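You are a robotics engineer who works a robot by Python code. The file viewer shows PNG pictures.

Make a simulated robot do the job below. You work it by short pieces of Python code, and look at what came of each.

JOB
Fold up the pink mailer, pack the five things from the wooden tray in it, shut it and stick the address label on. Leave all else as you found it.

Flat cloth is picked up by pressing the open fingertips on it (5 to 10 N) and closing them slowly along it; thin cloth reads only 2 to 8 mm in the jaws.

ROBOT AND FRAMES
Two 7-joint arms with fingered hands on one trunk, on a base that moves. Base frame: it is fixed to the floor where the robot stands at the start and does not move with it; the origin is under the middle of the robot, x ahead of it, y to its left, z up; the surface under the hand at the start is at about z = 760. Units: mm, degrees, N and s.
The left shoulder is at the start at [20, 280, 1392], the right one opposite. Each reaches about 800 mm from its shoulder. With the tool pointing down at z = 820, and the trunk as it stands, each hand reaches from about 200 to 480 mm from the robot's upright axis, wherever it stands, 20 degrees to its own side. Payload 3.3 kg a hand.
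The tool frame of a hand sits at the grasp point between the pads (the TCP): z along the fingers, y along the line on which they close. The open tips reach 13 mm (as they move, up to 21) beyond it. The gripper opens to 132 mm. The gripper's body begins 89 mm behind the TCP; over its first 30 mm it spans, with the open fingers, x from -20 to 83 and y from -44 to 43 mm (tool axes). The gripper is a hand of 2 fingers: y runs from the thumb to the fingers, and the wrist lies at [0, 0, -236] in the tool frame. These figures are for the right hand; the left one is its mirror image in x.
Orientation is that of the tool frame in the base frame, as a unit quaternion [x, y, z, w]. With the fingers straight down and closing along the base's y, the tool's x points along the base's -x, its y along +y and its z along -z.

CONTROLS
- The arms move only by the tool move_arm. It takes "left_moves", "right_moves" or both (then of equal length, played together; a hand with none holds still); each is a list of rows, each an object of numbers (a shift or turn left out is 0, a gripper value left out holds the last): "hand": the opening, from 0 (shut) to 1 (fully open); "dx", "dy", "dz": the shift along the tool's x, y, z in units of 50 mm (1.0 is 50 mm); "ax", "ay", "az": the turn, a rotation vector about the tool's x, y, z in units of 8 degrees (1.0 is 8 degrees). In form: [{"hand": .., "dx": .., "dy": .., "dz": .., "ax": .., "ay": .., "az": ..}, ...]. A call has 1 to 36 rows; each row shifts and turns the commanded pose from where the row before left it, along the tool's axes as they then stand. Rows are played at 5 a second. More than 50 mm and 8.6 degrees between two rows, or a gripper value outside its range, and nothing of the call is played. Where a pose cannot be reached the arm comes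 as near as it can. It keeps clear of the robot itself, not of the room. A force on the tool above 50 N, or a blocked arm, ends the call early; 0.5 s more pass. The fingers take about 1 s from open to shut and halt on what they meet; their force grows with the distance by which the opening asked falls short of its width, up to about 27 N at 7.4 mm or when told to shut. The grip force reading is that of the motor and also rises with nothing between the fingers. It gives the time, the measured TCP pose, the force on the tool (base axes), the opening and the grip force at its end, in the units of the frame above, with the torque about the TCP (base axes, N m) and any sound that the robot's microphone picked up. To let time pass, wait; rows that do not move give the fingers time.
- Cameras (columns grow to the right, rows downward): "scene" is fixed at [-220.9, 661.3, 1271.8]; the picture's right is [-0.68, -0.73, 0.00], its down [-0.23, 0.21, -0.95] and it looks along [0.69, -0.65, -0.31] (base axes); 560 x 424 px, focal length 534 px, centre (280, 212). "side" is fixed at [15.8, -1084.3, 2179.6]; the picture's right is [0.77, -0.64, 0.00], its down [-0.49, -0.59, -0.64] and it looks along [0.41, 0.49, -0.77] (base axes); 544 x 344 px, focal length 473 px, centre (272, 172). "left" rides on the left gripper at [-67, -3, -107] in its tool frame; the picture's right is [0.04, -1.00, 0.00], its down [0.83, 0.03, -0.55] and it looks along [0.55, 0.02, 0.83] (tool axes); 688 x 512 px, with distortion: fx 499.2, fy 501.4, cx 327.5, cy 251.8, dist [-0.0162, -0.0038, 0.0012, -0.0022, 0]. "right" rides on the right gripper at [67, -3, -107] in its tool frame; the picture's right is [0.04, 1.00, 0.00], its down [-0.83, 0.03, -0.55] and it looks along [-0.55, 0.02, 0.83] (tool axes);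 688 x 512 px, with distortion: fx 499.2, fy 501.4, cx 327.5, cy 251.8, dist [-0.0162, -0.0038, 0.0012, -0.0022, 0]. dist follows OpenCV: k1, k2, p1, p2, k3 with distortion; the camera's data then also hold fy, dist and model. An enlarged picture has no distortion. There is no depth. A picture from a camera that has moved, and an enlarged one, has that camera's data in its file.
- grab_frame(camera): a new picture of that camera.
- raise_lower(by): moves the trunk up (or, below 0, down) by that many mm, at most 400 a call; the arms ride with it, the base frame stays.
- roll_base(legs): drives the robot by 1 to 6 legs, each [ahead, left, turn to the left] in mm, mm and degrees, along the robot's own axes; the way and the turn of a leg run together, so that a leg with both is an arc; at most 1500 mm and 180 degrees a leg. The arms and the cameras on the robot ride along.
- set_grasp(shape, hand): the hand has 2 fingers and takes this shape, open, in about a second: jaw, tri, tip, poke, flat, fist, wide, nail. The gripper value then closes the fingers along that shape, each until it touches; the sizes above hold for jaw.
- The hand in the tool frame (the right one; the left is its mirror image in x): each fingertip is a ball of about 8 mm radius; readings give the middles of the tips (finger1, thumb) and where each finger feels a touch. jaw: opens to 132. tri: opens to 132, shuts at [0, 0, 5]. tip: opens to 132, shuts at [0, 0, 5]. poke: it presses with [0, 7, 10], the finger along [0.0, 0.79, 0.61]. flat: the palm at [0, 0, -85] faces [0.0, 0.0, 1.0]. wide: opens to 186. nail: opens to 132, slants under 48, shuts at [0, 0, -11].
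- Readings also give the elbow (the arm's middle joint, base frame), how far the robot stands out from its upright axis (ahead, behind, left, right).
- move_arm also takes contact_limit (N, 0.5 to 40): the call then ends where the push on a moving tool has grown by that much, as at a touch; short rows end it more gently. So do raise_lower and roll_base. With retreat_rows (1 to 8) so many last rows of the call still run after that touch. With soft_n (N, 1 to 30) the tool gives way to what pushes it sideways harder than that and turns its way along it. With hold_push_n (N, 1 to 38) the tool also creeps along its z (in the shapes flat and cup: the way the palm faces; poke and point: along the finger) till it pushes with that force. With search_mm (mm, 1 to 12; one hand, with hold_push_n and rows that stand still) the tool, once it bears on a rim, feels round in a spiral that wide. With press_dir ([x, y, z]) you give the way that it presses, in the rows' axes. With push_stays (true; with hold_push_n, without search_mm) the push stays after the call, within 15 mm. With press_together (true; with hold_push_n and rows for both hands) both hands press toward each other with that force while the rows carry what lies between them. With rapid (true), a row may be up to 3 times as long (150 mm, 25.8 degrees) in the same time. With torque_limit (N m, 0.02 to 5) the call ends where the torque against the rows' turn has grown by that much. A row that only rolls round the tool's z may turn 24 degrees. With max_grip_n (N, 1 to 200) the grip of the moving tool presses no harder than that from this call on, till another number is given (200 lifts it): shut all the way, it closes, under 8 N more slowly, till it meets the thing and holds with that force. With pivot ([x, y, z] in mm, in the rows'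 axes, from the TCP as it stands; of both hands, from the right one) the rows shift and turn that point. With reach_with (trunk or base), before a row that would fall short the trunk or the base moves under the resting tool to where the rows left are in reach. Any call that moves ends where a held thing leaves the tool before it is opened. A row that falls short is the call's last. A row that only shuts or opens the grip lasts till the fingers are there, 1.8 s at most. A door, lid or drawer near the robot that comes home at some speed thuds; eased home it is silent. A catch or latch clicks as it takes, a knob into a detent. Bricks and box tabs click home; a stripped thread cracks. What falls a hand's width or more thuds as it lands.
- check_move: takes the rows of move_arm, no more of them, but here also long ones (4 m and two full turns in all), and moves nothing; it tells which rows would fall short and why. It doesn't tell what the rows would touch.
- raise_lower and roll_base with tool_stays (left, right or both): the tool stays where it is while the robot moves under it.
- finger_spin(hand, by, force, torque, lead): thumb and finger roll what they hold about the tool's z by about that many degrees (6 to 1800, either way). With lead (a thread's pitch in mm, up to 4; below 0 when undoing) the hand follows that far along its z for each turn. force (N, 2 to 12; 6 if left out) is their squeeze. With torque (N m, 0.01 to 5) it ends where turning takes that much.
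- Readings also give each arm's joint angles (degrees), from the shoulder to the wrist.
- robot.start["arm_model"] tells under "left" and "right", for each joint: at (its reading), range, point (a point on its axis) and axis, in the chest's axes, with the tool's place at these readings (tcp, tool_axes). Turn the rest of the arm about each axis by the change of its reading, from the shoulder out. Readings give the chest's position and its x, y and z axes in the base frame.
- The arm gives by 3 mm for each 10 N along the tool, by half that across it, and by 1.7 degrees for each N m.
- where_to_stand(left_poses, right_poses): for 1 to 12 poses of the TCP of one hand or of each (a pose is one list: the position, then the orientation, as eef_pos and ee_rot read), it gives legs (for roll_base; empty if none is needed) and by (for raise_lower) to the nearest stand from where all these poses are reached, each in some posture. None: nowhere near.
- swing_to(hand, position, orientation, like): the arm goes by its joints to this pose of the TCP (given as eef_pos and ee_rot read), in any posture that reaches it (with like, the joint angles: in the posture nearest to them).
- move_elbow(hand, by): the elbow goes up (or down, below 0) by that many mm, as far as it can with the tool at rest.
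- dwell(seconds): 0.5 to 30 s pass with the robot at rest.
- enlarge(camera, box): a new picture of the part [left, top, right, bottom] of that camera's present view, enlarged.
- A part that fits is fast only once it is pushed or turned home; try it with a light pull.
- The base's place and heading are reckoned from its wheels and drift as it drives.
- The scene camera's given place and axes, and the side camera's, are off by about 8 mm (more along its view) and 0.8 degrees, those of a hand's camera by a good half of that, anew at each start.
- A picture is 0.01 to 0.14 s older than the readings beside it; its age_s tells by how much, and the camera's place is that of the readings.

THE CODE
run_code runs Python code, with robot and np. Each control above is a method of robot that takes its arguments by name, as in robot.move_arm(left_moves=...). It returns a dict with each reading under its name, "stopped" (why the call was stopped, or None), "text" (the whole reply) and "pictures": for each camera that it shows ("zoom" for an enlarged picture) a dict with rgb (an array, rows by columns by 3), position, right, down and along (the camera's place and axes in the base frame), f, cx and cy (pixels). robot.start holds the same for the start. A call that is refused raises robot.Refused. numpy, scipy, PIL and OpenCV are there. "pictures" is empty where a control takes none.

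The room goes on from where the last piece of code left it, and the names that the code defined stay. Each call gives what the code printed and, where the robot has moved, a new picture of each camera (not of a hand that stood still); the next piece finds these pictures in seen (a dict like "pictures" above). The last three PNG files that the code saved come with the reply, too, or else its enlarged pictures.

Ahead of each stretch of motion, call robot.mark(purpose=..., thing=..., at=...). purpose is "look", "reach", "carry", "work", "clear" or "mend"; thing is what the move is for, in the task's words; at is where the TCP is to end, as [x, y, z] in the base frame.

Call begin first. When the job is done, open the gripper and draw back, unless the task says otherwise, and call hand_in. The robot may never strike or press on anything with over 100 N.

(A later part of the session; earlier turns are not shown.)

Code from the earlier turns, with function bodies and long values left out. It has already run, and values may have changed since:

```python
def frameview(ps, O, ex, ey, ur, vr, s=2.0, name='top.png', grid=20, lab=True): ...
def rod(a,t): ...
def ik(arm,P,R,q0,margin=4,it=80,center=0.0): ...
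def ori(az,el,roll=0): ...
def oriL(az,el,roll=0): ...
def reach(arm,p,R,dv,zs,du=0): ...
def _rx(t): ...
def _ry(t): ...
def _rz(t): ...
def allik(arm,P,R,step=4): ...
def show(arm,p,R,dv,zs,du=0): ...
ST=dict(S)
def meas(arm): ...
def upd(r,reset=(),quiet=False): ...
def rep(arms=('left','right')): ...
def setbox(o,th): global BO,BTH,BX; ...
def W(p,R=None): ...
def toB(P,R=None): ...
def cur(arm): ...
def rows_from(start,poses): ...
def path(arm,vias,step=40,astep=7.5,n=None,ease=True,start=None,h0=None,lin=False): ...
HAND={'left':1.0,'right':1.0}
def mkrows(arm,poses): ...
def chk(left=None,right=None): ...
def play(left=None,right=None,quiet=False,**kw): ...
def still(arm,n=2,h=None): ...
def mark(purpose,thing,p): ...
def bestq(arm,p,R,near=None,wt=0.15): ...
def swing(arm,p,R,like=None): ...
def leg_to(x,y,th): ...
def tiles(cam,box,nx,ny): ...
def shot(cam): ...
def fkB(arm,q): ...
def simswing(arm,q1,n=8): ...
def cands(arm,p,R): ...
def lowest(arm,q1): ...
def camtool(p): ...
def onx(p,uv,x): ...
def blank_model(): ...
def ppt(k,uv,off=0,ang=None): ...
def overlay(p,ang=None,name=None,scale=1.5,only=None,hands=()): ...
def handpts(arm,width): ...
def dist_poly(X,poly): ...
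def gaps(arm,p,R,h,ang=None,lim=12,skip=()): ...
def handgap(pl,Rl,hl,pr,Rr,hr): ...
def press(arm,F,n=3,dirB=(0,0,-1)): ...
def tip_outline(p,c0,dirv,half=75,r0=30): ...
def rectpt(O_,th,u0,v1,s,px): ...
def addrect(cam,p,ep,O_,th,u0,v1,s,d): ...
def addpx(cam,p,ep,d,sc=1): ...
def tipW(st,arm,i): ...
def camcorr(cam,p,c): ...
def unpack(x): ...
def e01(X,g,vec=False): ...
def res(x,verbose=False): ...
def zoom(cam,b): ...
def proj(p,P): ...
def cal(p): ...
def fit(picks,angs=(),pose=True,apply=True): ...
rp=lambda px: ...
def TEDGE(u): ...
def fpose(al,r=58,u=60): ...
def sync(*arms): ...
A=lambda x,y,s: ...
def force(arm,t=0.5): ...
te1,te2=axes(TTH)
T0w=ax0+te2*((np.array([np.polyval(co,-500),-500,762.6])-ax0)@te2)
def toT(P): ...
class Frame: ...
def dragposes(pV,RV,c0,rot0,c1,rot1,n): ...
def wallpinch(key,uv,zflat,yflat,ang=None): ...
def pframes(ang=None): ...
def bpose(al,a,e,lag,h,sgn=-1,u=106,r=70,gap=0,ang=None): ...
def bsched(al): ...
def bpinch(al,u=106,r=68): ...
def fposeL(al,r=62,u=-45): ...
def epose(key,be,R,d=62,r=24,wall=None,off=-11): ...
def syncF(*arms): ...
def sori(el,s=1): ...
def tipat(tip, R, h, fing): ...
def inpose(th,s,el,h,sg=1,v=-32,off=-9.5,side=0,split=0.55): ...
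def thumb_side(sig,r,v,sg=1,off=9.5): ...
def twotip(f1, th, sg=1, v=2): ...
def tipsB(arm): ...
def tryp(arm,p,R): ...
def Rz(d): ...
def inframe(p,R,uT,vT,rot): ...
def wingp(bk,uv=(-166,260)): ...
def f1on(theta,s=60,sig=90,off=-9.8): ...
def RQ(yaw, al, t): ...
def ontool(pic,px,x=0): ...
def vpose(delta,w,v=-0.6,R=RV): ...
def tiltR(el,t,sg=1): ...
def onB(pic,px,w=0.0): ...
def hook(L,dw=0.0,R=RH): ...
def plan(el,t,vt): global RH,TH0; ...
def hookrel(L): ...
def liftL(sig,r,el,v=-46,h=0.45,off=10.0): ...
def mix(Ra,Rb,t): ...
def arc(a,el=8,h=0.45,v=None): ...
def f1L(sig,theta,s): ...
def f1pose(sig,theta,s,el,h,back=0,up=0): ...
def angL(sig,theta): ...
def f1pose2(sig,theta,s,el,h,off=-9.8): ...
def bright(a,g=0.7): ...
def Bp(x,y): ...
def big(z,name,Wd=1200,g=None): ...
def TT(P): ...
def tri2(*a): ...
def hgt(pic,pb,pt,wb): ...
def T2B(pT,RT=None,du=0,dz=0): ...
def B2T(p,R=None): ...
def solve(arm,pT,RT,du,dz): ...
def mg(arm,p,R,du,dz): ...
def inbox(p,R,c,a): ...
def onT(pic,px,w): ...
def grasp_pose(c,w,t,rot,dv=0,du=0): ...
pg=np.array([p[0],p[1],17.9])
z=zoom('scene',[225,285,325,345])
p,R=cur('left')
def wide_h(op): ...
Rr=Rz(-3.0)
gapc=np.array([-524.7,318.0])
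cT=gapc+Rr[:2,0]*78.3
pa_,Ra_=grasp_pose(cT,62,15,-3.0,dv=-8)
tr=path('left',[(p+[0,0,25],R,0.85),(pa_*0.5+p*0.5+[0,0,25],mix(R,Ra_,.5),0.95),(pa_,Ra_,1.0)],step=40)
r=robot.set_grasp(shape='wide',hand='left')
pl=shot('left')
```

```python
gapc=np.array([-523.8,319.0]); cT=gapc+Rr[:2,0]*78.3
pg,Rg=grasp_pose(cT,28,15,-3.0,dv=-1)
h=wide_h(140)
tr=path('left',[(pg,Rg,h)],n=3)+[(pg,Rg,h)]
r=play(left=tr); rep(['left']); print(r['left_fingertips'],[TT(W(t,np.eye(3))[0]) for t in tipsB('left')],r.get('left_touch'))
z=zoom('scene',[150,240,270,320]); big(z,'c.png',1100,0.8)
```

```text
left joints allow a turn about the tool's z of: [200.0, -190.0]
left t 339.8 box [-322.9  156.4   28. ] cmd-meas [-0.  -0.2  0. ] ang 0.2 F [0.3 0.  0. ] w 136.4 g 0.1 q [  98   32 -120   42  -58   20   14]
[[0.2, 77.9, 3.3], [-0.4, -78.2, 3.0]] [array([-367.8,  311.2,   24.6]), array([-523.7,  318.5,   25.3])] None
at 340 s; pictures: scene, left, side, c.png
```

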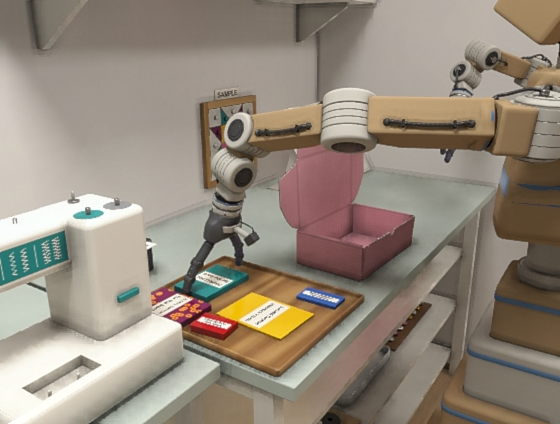

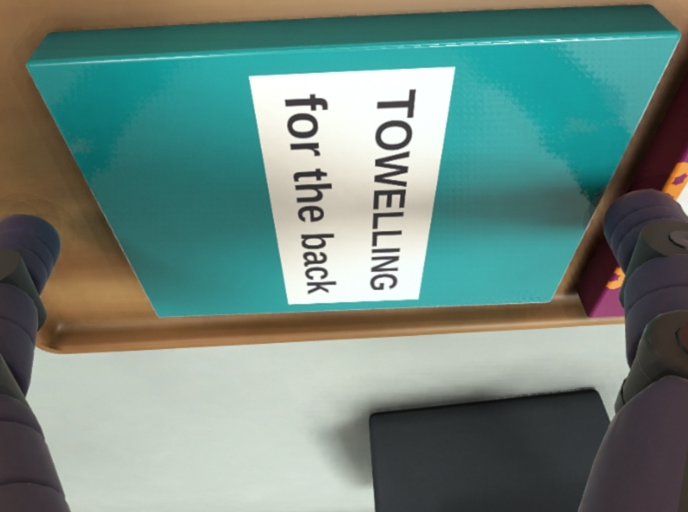

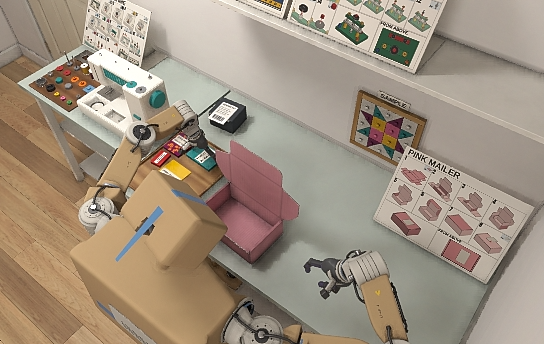

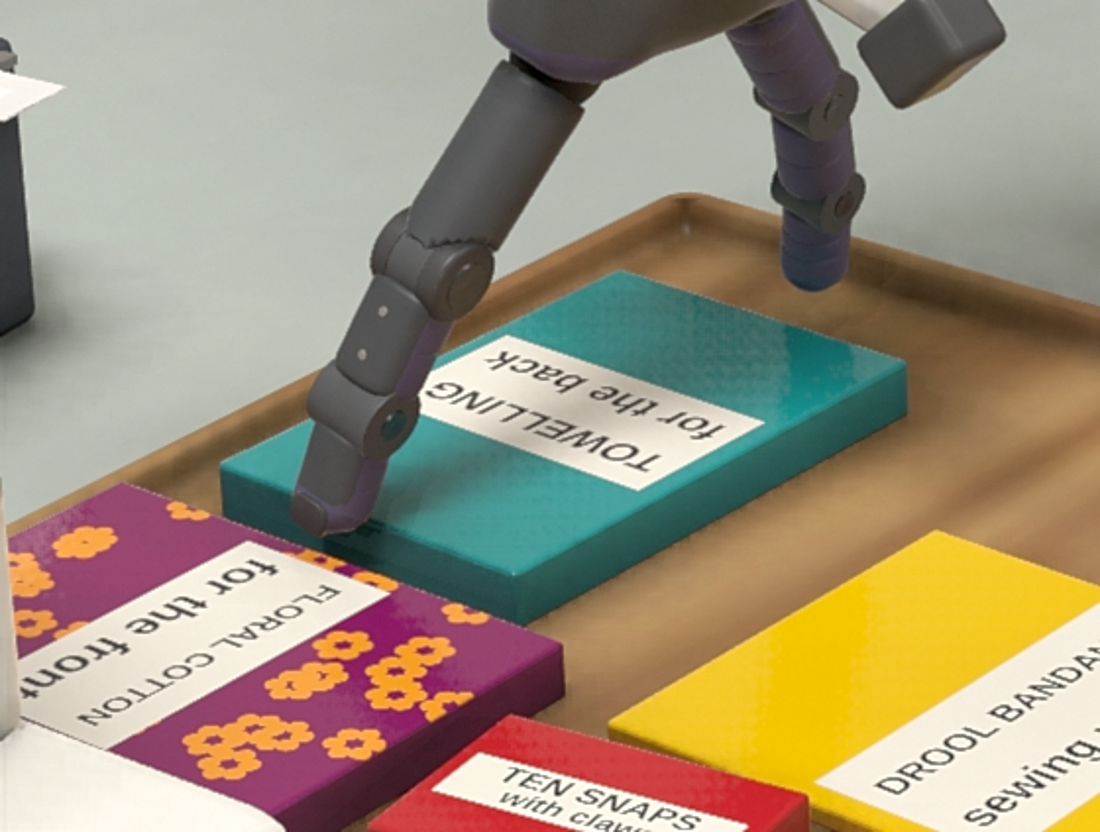

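```python
p,R=cur('left'); ex=np.array([1.,0,0])
tr=[(p+[-1,0,-4.5],R,h),(p+[2.5,0,-6.5],R,h),(p+[6,0,-8.5],R,h),(p+[7.5,0,-9.5],R,h)]
r=play(left=tr); rep(['left']); print([TT(W(t,np.eye(3))[0]) for t in tipsB('left')],r.get('left_touch'))
if not r['stopped'] and abs(force('left')[2] if isinstance(force('left'),np.ndarray) else 0)<5:
    p,R=cur('left')
    r=play(left=[(p,R,0.55)]*3,max_grip_n=9); rep(['left']); print(r['left_fingertips'],r.get('left_touch'))
```

```text
left joints allow a turn about the tool's z of: [210.0, -200.0]
left t 341.1 box [-315.2  155.    18.6] cmd-meas [-0.2  1.2 -0.1] ang 0.4 F [ 0.1 -0.5 -0.4] w 138.1 g 0.0 q [  97   32 -119   44  -57   18   16]
[array([-360.2,  309.4,   15. ]), array([-516.2,  317. ,   16.1])] None
left joints allow a turn about the tool's z of: [210.0, -200.0]
left t 343.3 box [-316.3  156.    19.1] cmd-meas [ 0.8  0.2 -0.6] ang 0.4 F [0.5 0.7 1.5] w 124.2 g 9.3 q [  97   32 -119   44  -57   18   16]
[[0.4, 69.0, 5.1], [0.2, -72.4, 5.2]] [[0.1, 64.4, 2.7], [-0.4, -65.6, 3.0]]
at 343 s; pictures: scene, left, side
```

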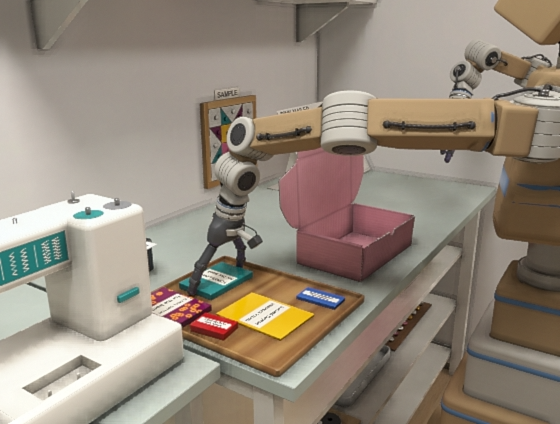

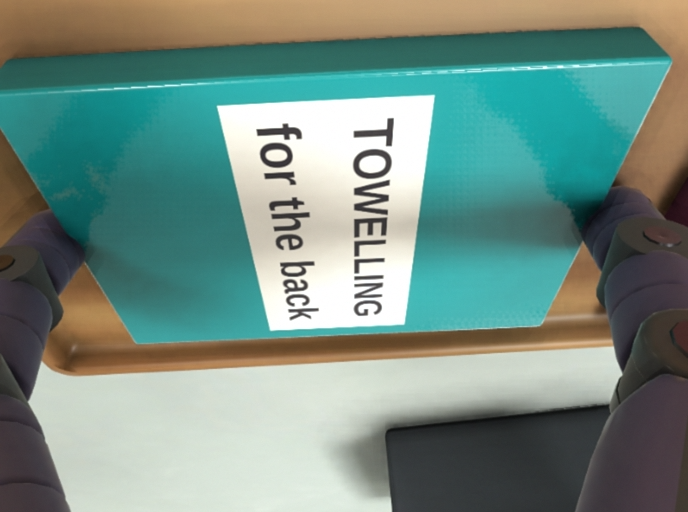

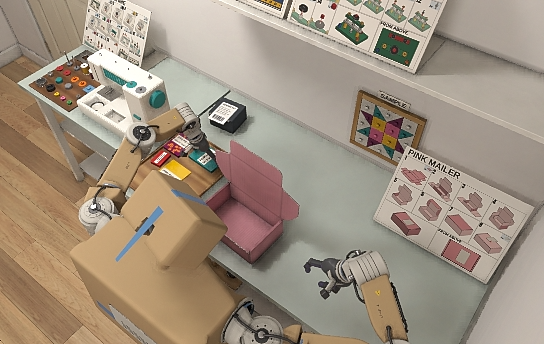

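```python
p,R=cur('left'); Rp=tiltR(90,15,-1)
vias=[(p+[0,-1,28],R,0.55),(np.array([-308,75,100.]),R,0.55),(np.array([-235,-4,122.]),Rp,0.55),(np.array([-50,-6,122.]),Rp,0.55),(np.array([0,-2,85.]),Rp,0.55),(np.array([0,0,19.]),Rp,0.55)]
tr=[(p+[0,0,4],R,0.55)]+path('left',vias,step=42,start=(p+[0,0,4],R),h0=0.55)+[(np.array([0,0,16.]),Rp,0.55)]
for q in tr: print(np.round(q[0]),gaps('left',q[0],q[1],0.96,lim=20))
chk(left=tr)
```

```text
[-315.  156.   22.] {'table': (11.4, 't2.5')}
[-315.  155.   46.] {}
[-314.  134.   73.] {}
[-311.   93.   93.] {}
[-303.   59.  106.] {}
[-279.   23.  116.] {}
[-246.   -2.  122.] {}
[-214.   -5.  122.] {}
[-175.   -5.  122.] {}
[-134.   -6.  122.] {}
[-92.  -6. 122.] {}
[-55.  -6. 122.] {}
[-16.  -4. 108.] {}
[ 0. -2. 77.] {}
[ 0. -0. 39.] {}
[ 0. -0. 19.] {'base': (5.9, 't2.5'), 'front': (15.1, 'cam'), 'table': (7.9, 't2.5')}
[ 0.  0. 16.] {'base': (2.9, 't2.5'), 'front': (12.2, 'cam'), 'table': (4.9, 't2.5')}
left_moves 17 every row is in reach
left fingertips at the last pose, as now bent (base frame): [[526.0, -354.0, 774.0], [499.0, -215.0, 774.0]]
at 343 s; pictures: scene, side
```

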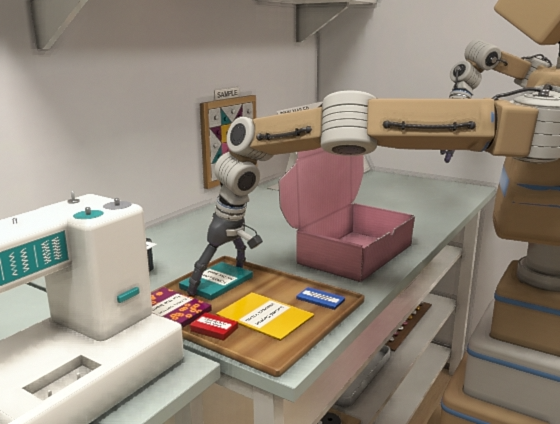

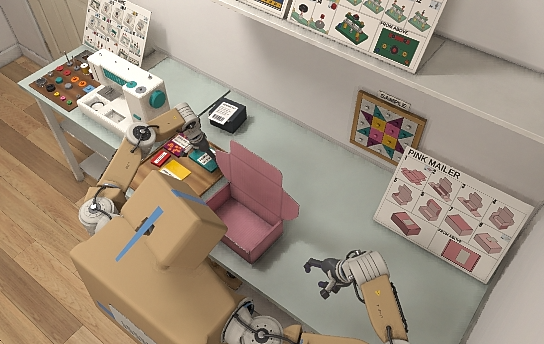

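```python
mark('carry','towelling',tr[-1][0])
r=play(left=tr); rep(['left']); print(r.get('left_touch'))
pl=shot('left'); overlay(pl,None,'ovl.png',1.2)
```

```text
left joints allow a turn about the tool's z of: [270.0, -80.0]
left t 347.1 box [ 2.3 -0.6 17.7] cmd-meas [-2.3  0.6 -1.7] ang 0.5 F [0.4 0.7 2.9] w 124.1 g 9.0 q [ 104   10 -115  107  -66  -12   93]
[[-0.3, 63.8, 2.9], [0.2, -66.2, 3.2]]
at 347 s; pictures: scene, left, side, ovl.png
```

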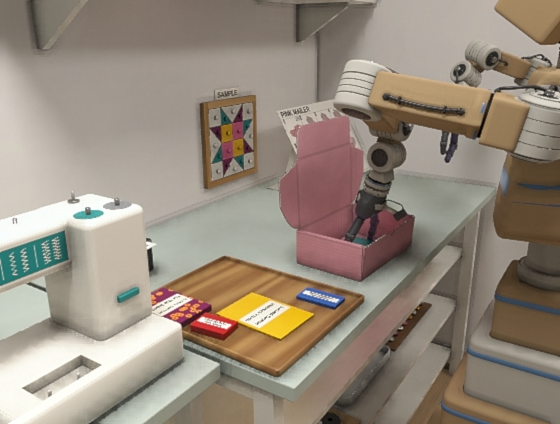

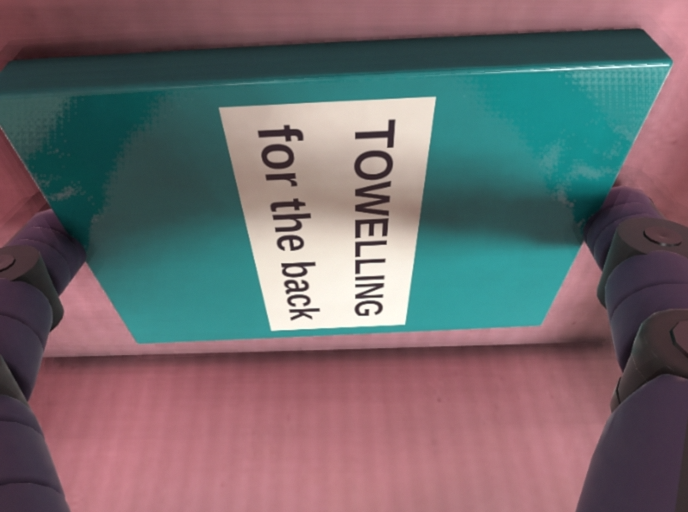

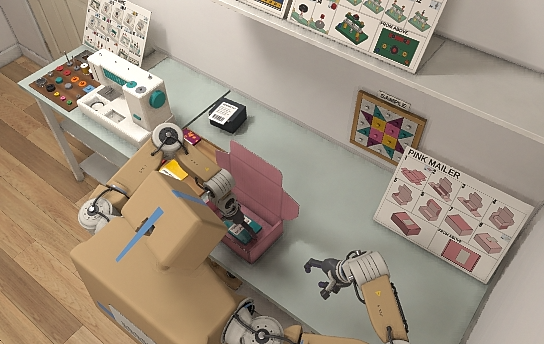

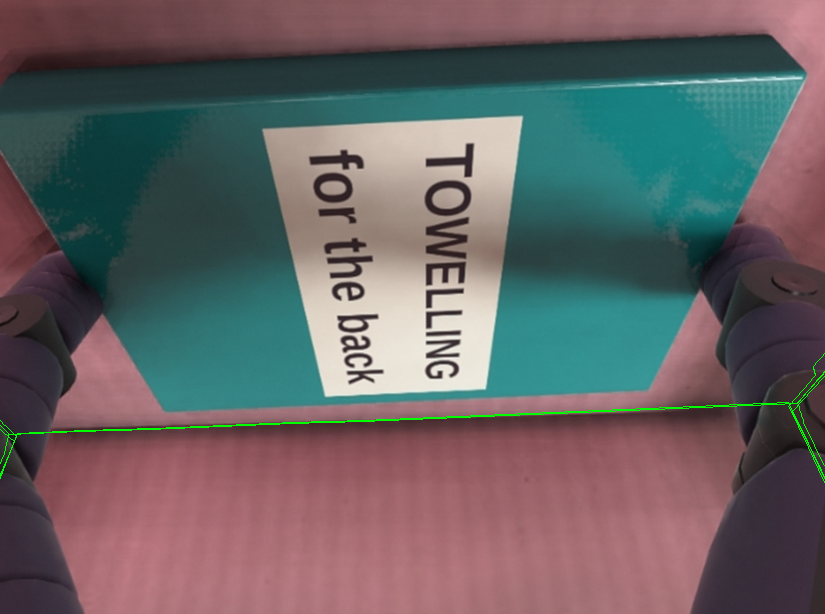

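```python
p,R=cur('left'); Rc=Rz(-2.0)
op=104; h=wide_h(op)
lb=np.array([-634.0,314.0]); cC=lb+Rc[:2,0]*(op/2+8.3)
pa_,Ra_=grasp_pose(cC,45,28,-2.0,dv=-6)
tr=[(p+[0,0,1.5],R,wide_h(134)),(p+[0,0,3],R,wide_h(140))]
vias=[(np.array([0,-3,70.]),R,wide_h(140)),(np.array([-40,-8,118.]),R,wide_h(132)),(np.array([-240,-6,118.]),mix(R,Ra_,.3),h),(np.array([-380,95,90.]),mix(R,Ra_,.8),h),(pa_,Ra_,h)]
tr+=path('left',vias,step=45,start=(tr[-1][0],R),h0=wide_h(140))
for q in tr: print(np.round(q[0]),gaps('left',q[0],q[1],min(1,q[2]*186/132),lim=14))
chk(left=tr)
mark('reach','floral cotton',pa_)
r=play(left=tr); rep(['left']); print(TT(np.array(r['left_elbow'])),[TT(W(t,np.eye(3))[0]) for t in tipsB('left')])
z=zoom('scene',[130,250,250,340]); big(z,'c.png',1100,0.8)
```

```text
[ 0.  0. 18.] {'base': (4.4, 't2.5'), 'front': (13.7, 'cam'), 'table': (6.4, 't2.5')}
[ 0.  0. 19.] {'base': (5.9, 't2.5'), 'table': (7.9, 't2.5')}
[ 0. -1. 45.] {}
[-4. -4. 85.] {}
[-36.  -8. 117.] {}
[-71.  -8. 118.] {}
[-113.   -8.  118.] {}
[-158.   -7.  118.] {}
[-202.   -7.  118.] {}
[-242.   -6.  118.] {}
[-278.    6.  116.] {}
[-312.   32.  110.] {}
[-344.   64.  101.] {}
[-376.   92.   91.] {}
[-407.  114.   77.] {}
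[-437.  134.   56.] {}
[-451.  143.   45.] {}
left_moves 17 every row is in reach
left fingertips at the last pose, as now bent (base frame): [[581.0, 117.0, 804.0], [553.0, 256.0, 804.0]]
left joints allow a turn about the tool's z of: [190.0, -220.0]
left t 351.5 box [-449.   141.7   46.7] cmd-meas [-1.8  1.1 -1.7] ang 0.1 F [-0.2  0.4  0.8] w 101.2 g 0.0 q [ 101   50 -126   48  -40   22    9]
[-493.5  -30.5  359.6] [array([-512.8,  304.7,   42.3]), array([-632.2,  309.2,   42.6])]
at 352 s; pictures: scene, left, side, c.png
```

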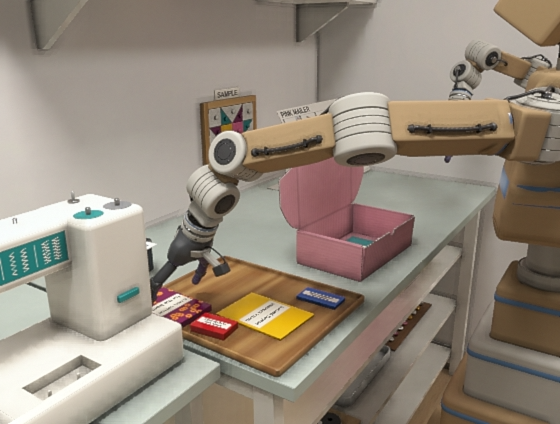

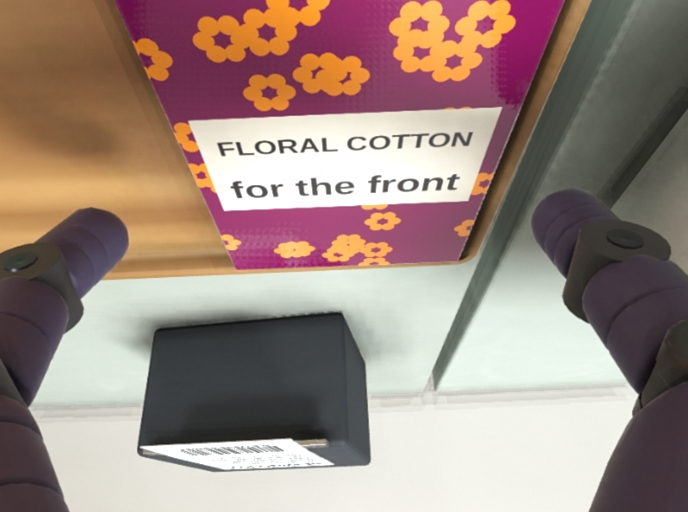

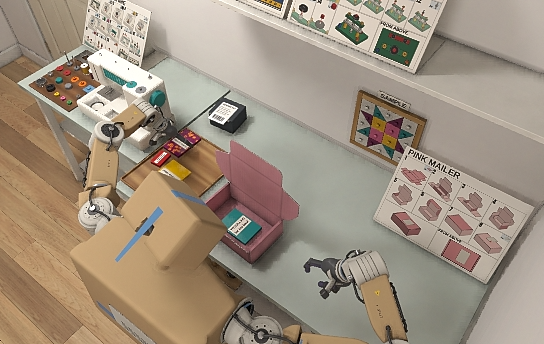

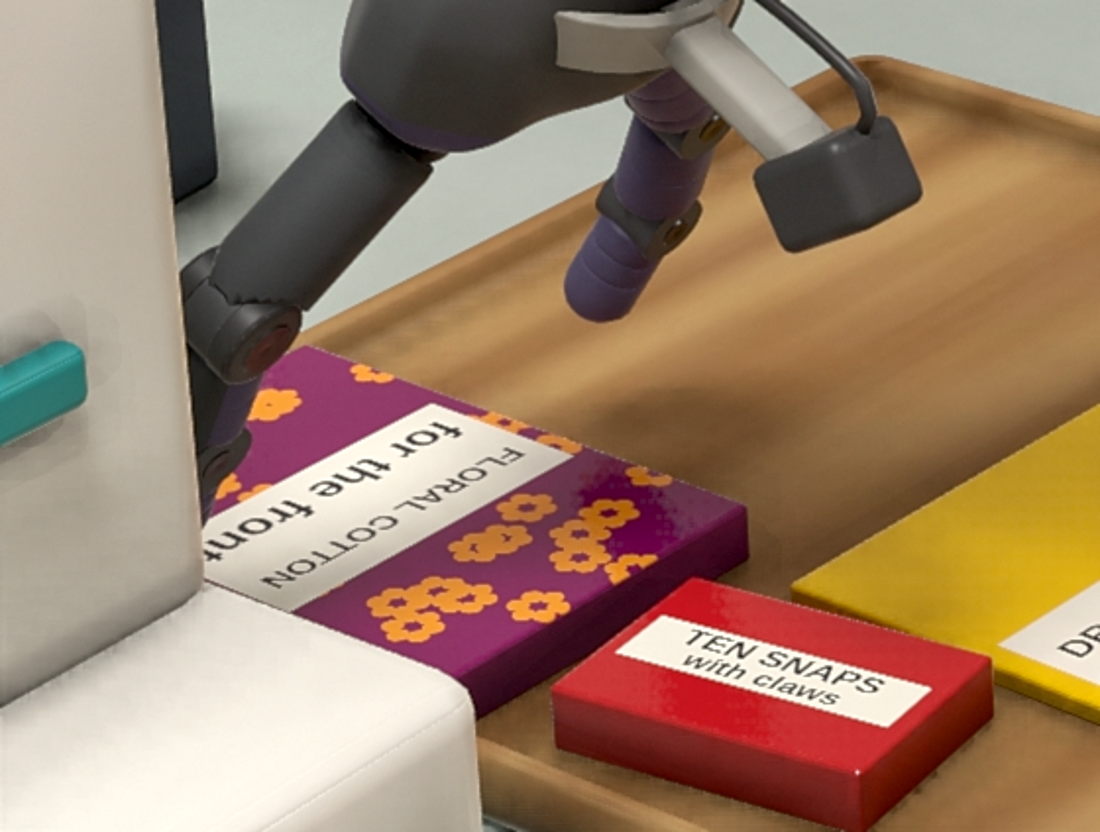

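```python
pl=shot('left')
print([onT(pl,np.array(q),17).tolist() for q in [(567,2),(513,133),(461,262),(116,2),(171,125),(236,270)]],[onT(pl,np.array(q),12.5).tolist() for q in [(592,2),(527,140),(474,258)]])
def Cp(du,w): return grasp_pose(cC,w,28,-2.0,dv=-2.0,du=du)+(h,)
tr=[Cp(-1,34),Cp(-1.5,26.5),Cp(-1,25),Cp(6,25),Cp(15,25),Cp(22,22.5),Cp(25,19.5),Cp(25,19.3)]
r=play(left=tr); rep(['left']); print([TT(W(t,np.eye(3))[0]) for t in tipsB('left')],r.get('left_touch'))
z=zoom('scene',[130,250,250,340]); big(z,'c.png',1100,0.8)
```

```text
[[-625.7, 264.6, 17.0], [-624.4, 302.0, 17.0], [-622.7, 375.6, 17.0], [-539.5, 257.3, 17.0], [-538.2, 290.9, 17.0], [-535.0, 372.4, 17.0]] [[-633.1, 268.4, 12.5], [-631.3, 310.6, 12.5], [-629.5, 381.7, 12.5]]
left joints allow a turn about the tool's z of: [200.0, -360.0]
left t 353.6 box [-427.1  147.    23.1] cmd-meas [ 1.3  0.  -3.8] ang 0.8 F [-4.   0.3  5.8] w 104.4 g 0.0 q [  98   50 -123   52  -38   16   12]
[array([-490.8,  309.2,   17.8]), array([-614.4,  312.9,   20. ])] [None, [-2.6, -68.4, 9.5]]
at 354 s; pictures: scene, left, side, c.png
```

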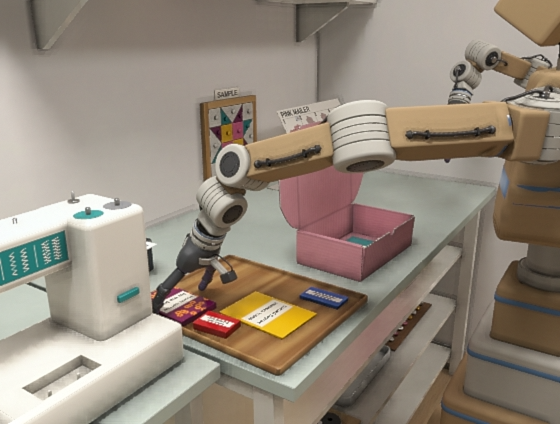

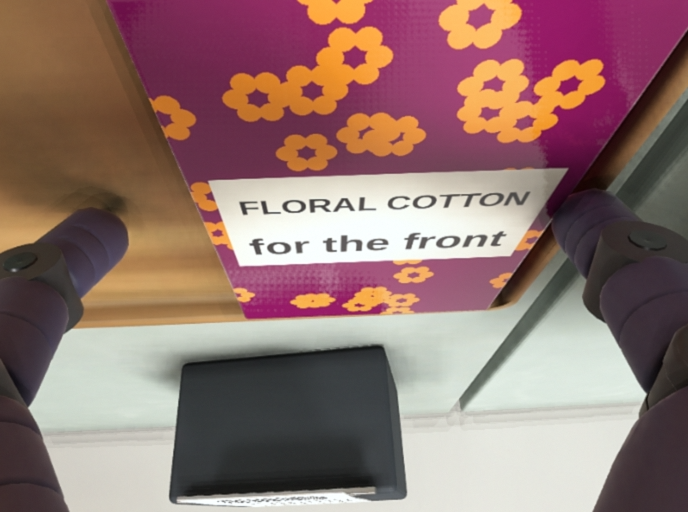

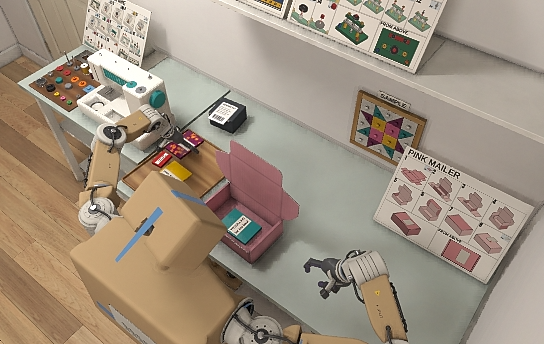

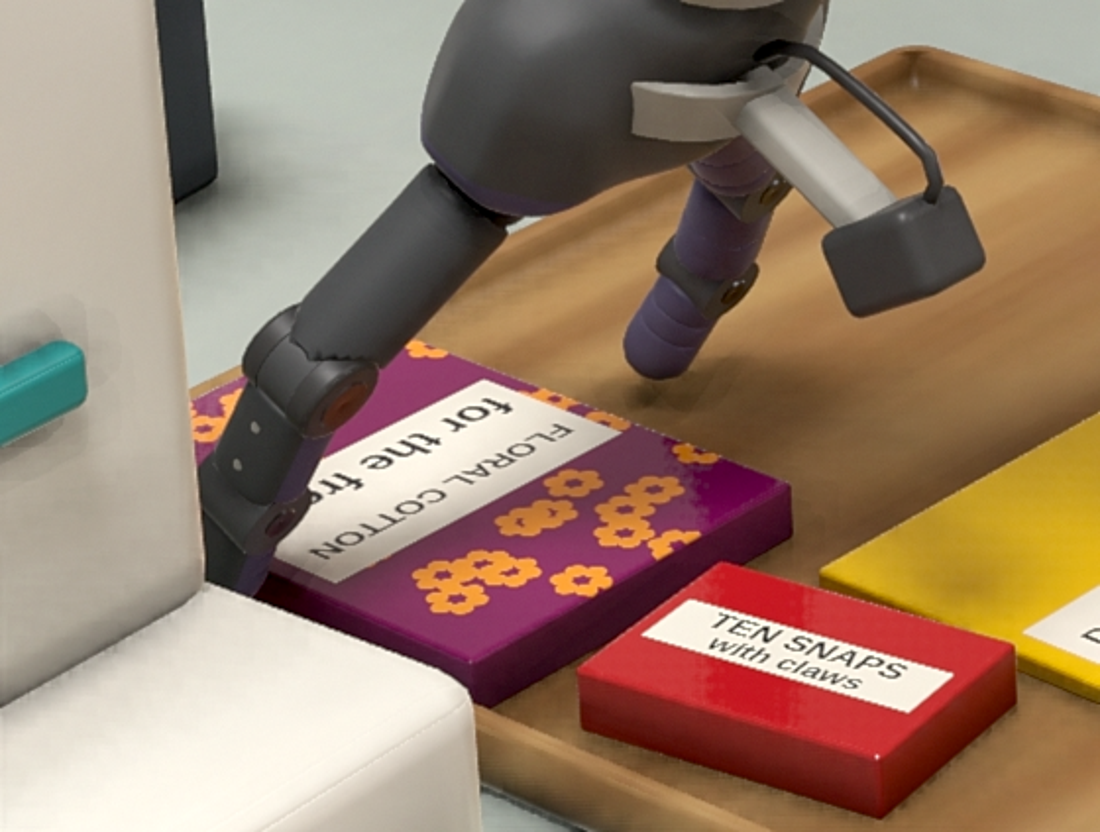

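```python
import inspect
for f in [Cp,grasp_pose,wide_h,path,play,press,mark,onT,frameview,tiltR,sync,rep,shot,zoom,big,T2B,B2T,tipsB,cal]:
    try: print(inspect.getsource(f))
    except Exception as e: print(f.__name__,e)
rep(['left','right'])
```

```text
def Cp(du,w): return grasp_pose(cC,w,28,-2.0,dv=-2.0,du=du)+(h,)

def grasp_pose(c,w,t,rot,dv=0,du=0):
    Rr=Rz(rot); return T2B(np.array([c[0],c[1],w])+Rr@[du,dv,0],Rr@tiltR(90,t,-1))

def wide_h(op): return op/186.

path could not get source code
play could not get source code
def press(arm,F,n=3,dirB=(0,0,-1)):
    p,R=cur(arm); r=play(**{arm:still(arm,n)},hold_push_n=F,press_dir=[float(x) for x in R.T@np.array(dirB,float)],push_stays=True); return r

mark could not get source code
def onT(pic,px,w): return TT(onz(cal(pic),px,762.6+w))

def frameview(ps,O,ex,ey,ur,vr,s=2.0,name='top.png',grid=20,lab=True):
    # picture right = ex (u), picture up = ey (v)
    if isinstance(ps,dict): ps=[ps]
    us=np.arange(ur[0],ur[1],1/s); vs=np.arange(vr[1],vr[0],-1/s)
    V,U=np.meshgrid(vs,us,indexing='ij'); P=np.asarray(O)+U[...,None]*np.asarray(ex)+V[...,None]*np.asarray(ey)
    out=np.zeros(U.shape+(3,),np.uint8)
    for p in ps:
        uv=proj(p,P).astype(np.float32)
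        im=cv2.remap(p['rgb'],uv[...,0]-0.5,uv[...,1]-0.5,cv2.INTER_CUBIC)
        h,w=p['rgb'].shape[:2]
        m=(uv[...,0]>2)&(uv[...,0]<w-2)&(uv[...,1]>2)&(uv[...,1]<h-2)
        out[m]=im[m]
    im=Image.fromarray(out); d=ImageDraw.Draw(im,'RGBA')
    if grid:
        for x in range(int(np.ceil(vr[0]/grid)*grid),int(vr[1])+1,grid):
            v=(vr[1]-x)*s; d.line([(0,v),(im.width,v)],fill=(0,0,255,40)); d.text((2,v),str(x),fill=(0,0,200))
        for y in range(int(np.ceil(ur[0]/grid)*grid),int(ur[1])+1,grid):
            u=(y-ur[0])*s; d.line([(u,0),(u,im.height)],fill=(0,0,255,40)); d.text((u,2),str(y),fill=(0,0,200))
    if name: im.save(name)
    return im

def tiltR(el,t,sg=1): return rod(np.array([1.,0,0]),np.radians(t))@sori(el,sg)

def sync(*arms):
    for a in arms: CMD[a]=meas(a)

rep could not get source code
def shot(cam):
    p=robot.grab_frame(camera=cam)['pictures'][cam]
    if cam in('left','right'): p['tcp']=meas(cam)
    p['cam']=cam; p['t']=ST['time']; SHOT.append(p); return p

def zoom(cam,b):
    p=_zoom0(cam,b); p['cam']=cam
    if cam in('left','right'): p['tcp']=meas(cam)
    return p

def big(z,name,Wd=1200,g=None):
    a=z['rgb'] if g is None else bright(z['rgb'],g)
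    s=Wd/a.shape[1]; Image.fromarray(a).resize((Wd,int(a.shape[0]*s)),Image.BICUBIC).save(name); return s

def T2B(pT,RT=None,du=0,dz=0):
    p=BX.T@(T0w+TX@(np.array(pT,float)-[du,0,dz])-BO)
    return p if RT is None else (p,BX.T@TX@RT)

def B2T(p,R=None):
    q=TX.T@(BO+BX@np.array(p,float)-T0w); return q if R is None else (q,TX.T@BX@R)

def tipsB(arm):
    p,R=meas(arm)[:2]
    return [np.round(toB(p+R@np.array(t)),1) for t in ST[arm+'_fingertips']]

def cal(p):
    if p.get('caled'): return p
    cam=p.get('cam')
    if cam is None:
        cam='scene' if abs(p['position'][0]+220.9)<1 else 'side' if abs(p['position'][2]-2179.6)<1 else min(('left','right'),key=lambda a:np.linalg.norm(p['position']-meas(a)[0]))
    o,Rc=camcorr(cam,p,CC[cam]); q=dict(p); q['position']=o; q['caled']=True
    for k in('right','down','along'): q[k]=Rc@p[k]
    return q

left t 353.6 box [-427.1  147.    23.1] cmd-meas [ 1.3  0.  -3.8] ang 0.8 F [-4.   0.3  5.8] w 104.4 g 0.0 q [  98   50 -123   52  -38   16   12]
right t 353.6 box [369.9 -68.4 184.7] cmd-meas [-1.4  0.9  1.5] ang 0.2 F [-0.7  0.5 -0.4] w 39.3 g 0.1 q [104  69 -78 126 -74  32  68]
at 354 s; pictures: none, as the robot has not moved
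```

```python
pl=shot('left'); big(pl,'a.png',1100)
ps=shot('scene'); big(ps,'b.png',1100)
pd=shot('side'); big(pd,'c.png',1100)
print(cC, ST['left_fingertips'] if 'left_fingertips' in ST else None)
print([k for k in ST.keys()])
```

```text
[-573.73673313  311.89556035] [[-0.3, 59.4, 4.9], [-0.3, -64.4, 4.3]]
['stopped', 'text', 'time', 'left_eef_pos', 'left_ee_rot', 'left_contact_force', 'left_moment', 'left_width', 'left_grasp_force', 'left_shape', 'left_fingertips', 'left_joint angles', 'left_elbow', 'right_eef_pos', 'right_ee_rot', 'right_contact_force', 'right_moment', 'right_width', 'right_grasp_force', 'right_shape', 'right_fingertips', 'right_joint angles', 'right_elbow', 'trunk travel left (down, up)', 'robot x, y, heading', 'stands out', 'chest position', 'chest axes', 'pictures', 'arm_model', "left joints allow a turn about the tool's z of", 'left_touch', 'stopped in row 5 (left hand)', 'left_mean force', 'left_still pressing with', 'right_mean force', "right joints allow a turn about the tool's z of", 'right_touch', 'stopped in row 5 (right hand)', 'right_still pressing with', 'stopped in row 4 (left hand)', 'stopped in row 2 (left hand)', 'stopped in row 7 (left hand)', 'heard', 'stopped in row 14 (left hand)', 'stopped in row 3 (left hand)']
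at 354 s; pictures: a.png, b.png, c.png
```

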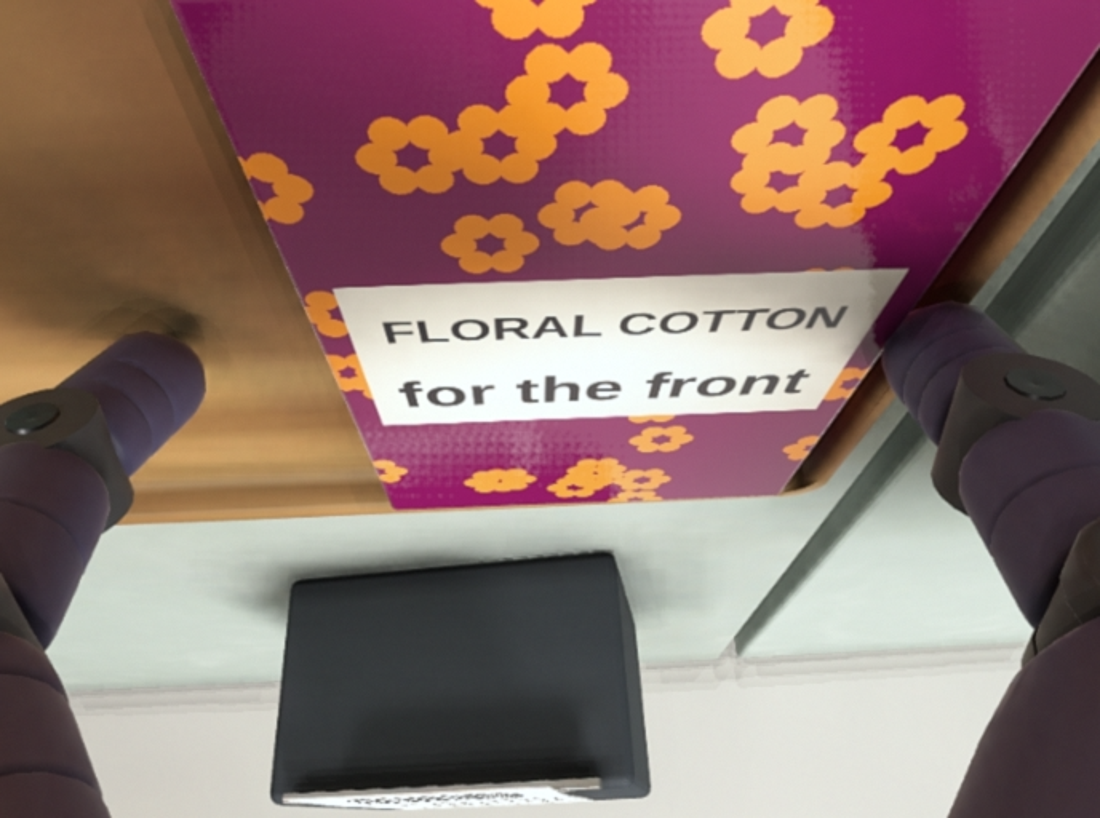

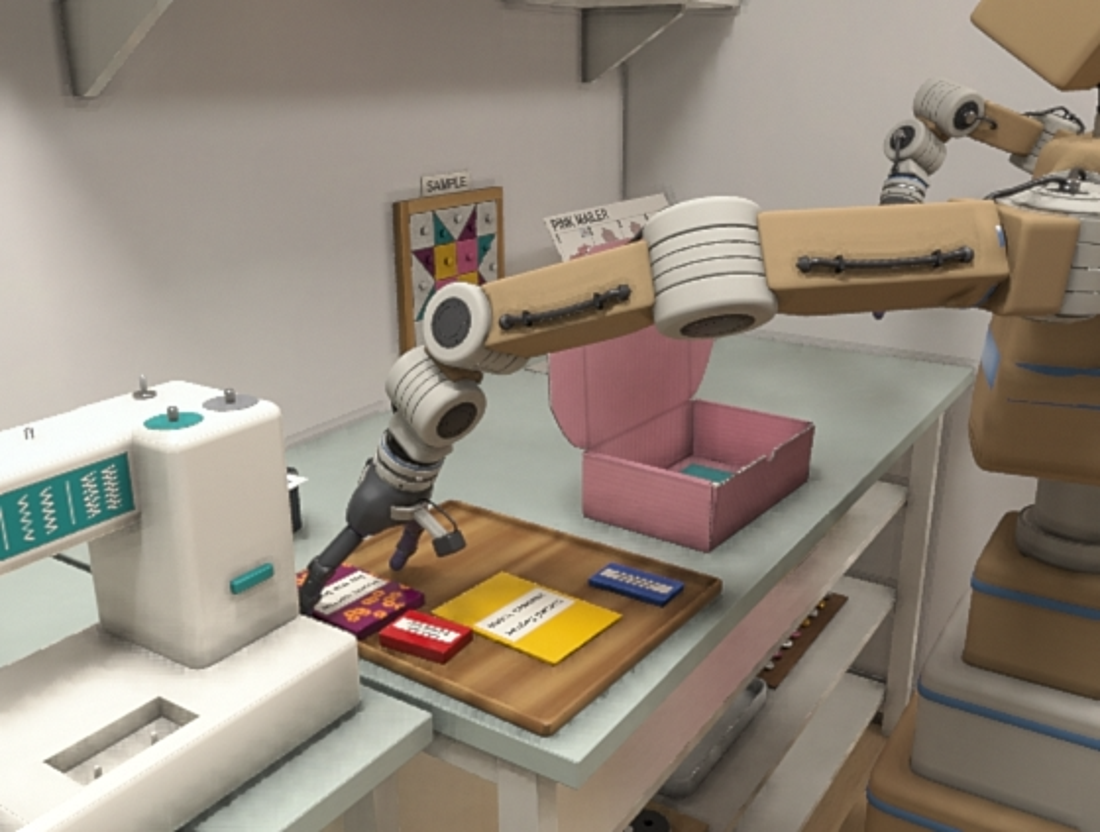

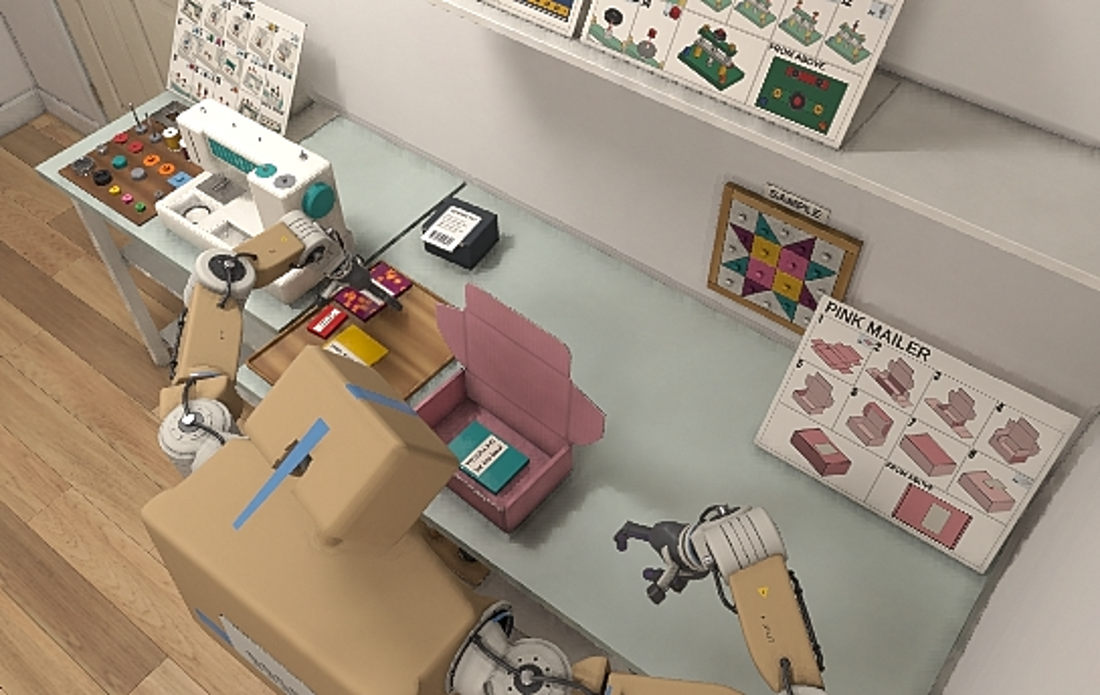

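```python
im1=frameview([cal(pl)],T0w+[0,0,16],te1,te2,(-660,-460),(240,400),5,'a.png',10)
im2=frameview([cal(pl)],T0w+[0,0,11.5],te1,te2,(-660,-460),(240,400),5,'b.png',10)
z=zoom('side',[140,110,240,210]); big(z,'c.png',1000)
print(ST['left_touch'], [B2T(t) for t in tipsB('left')])
```

```text
[None, [-2.6, -68.4, 9.5]] [array([-490.76536543,  309.20069232,   17.8       ]), array([-614.42059461,  312.85093865,   20.        ])]
at 354 s; pictures: a.png, b.png, c.png
```

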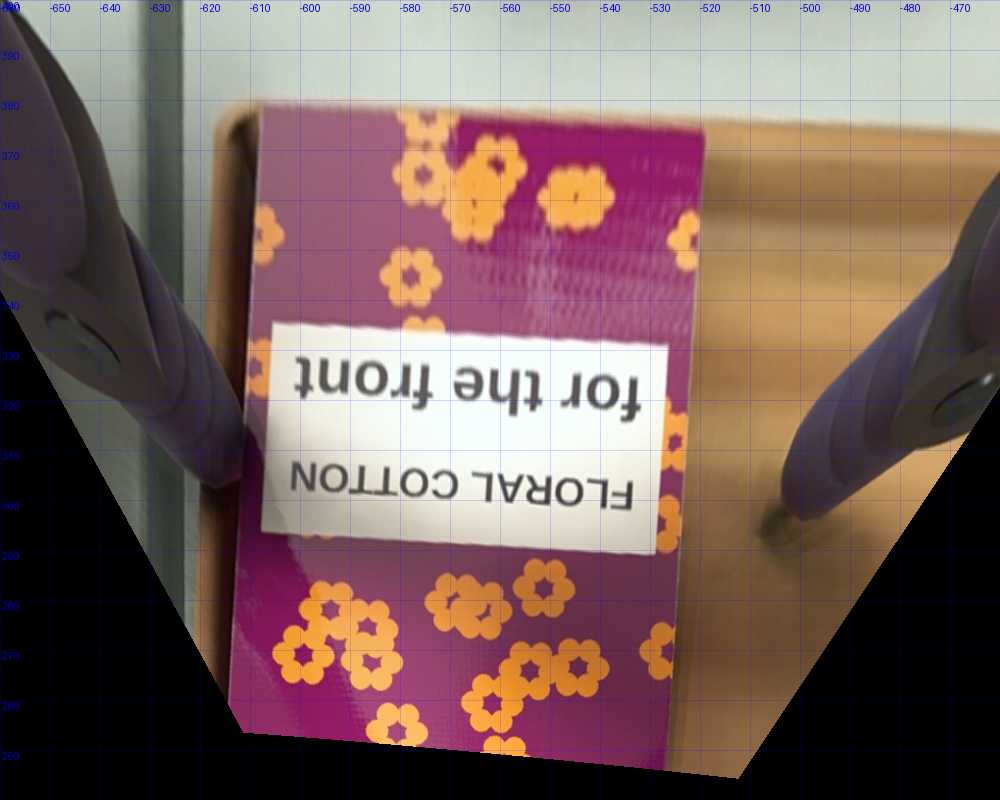

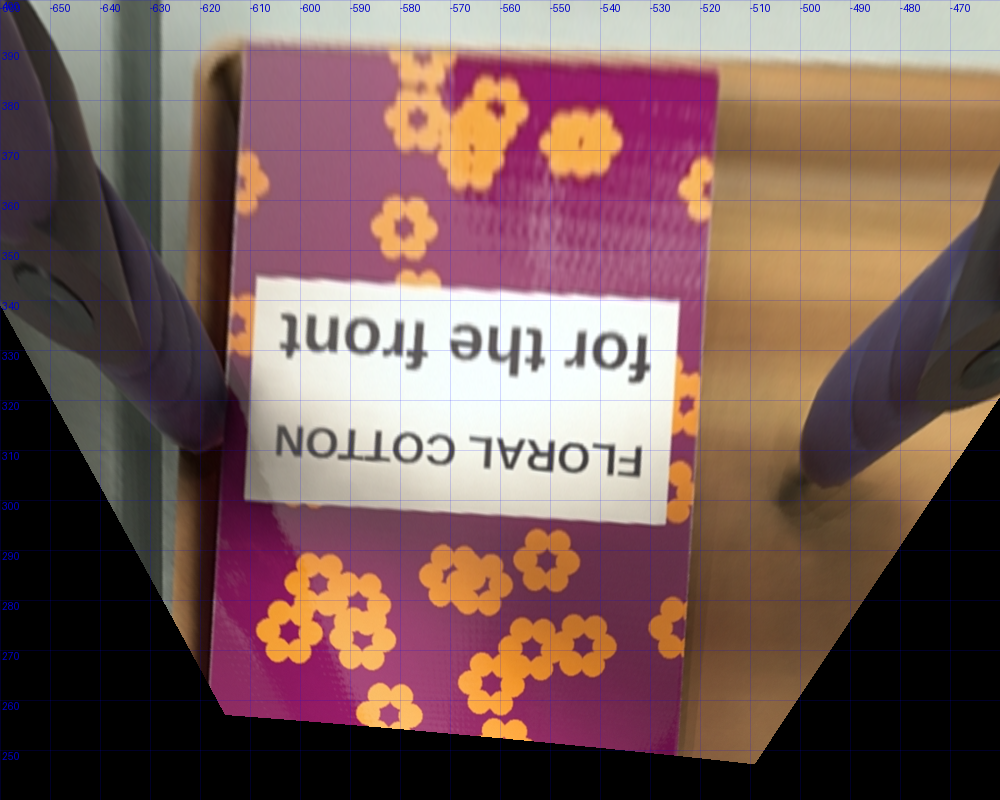

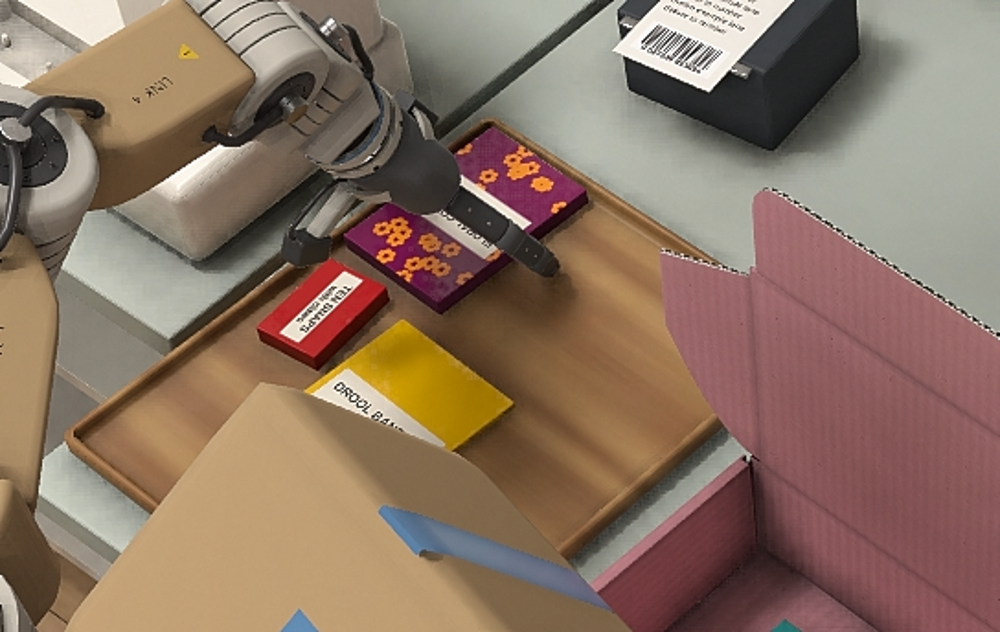

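```python
print(h, HAND)
pp=Cp(25,26.3)
mark('mend','floral cotton',pp[0])
r=play(left=path('left',[Cp(24,26.3)],n=2))
rep(['left']); print(ST['left_touch'], [B2T(t) for t in tipsB('left')])
```

```text
0.5591397849462365 {'left': 0.5591397849462365, 'right': np.float64(0.3)}
left joints allow a turn about the tool's z of: [200.0, -360.0]
left t 354.5 box [-426.7  146.8   25.2] cmd-meas [-0.1  0.2  1.1] ang 0.1 F [-2.4  0.5  0.3] w 100.4 g 0.0 q [  98   50 -123   52  -39   17   11]
[None, [-4.5, -58.1, 13.2]] [array([-490.28244856,  308.78022675,   20.6       ]), array([-604.29188599,  313.32975155,   20.5       ])]
at 354 s; pictures: scene, left, side
```

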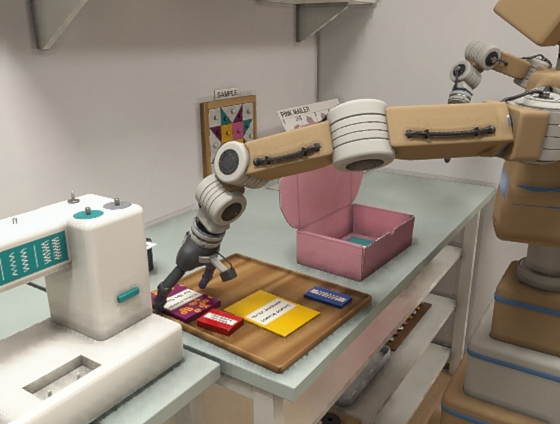

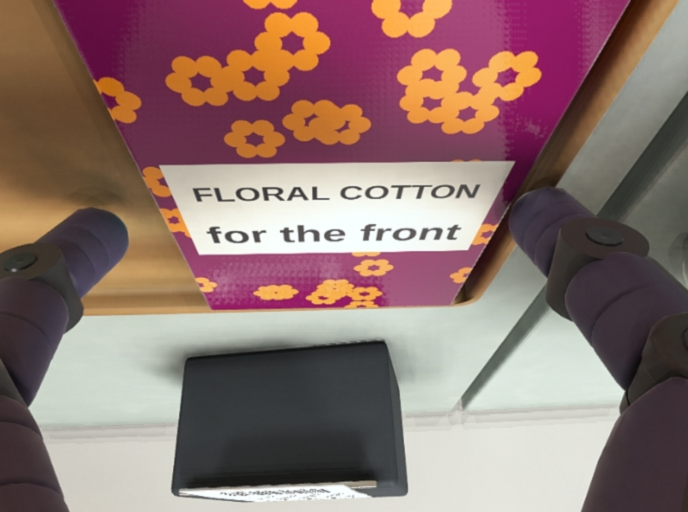

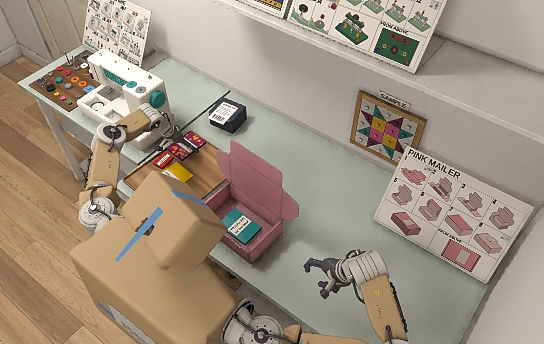

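```python
pl=shot('left')
im1=frameview([cal(pl)],T0w+[0,0,16],te1,te2,(-660,-460),(240,400),5,'a.png',10)
im2=frameview([cal(pl)],T0w+[0,0,11.5],te1,te2,(-660,-460),(240,400),5,'b.png',10)
z=zoom('scene',[130,260,230,335]); big(z,'c.png',1000)
p,R=meas('left'); print(TT(p+R@np.array(ST['left_touch'][1])), ST['left_fingertips'])
```

```text
[-607.7  313.1   11.5] [[-0.3, 59.4, 4.9], [0.0, -54.7, 5.4]]
at 354 s; pictures: a.png, b.png, c.png
```

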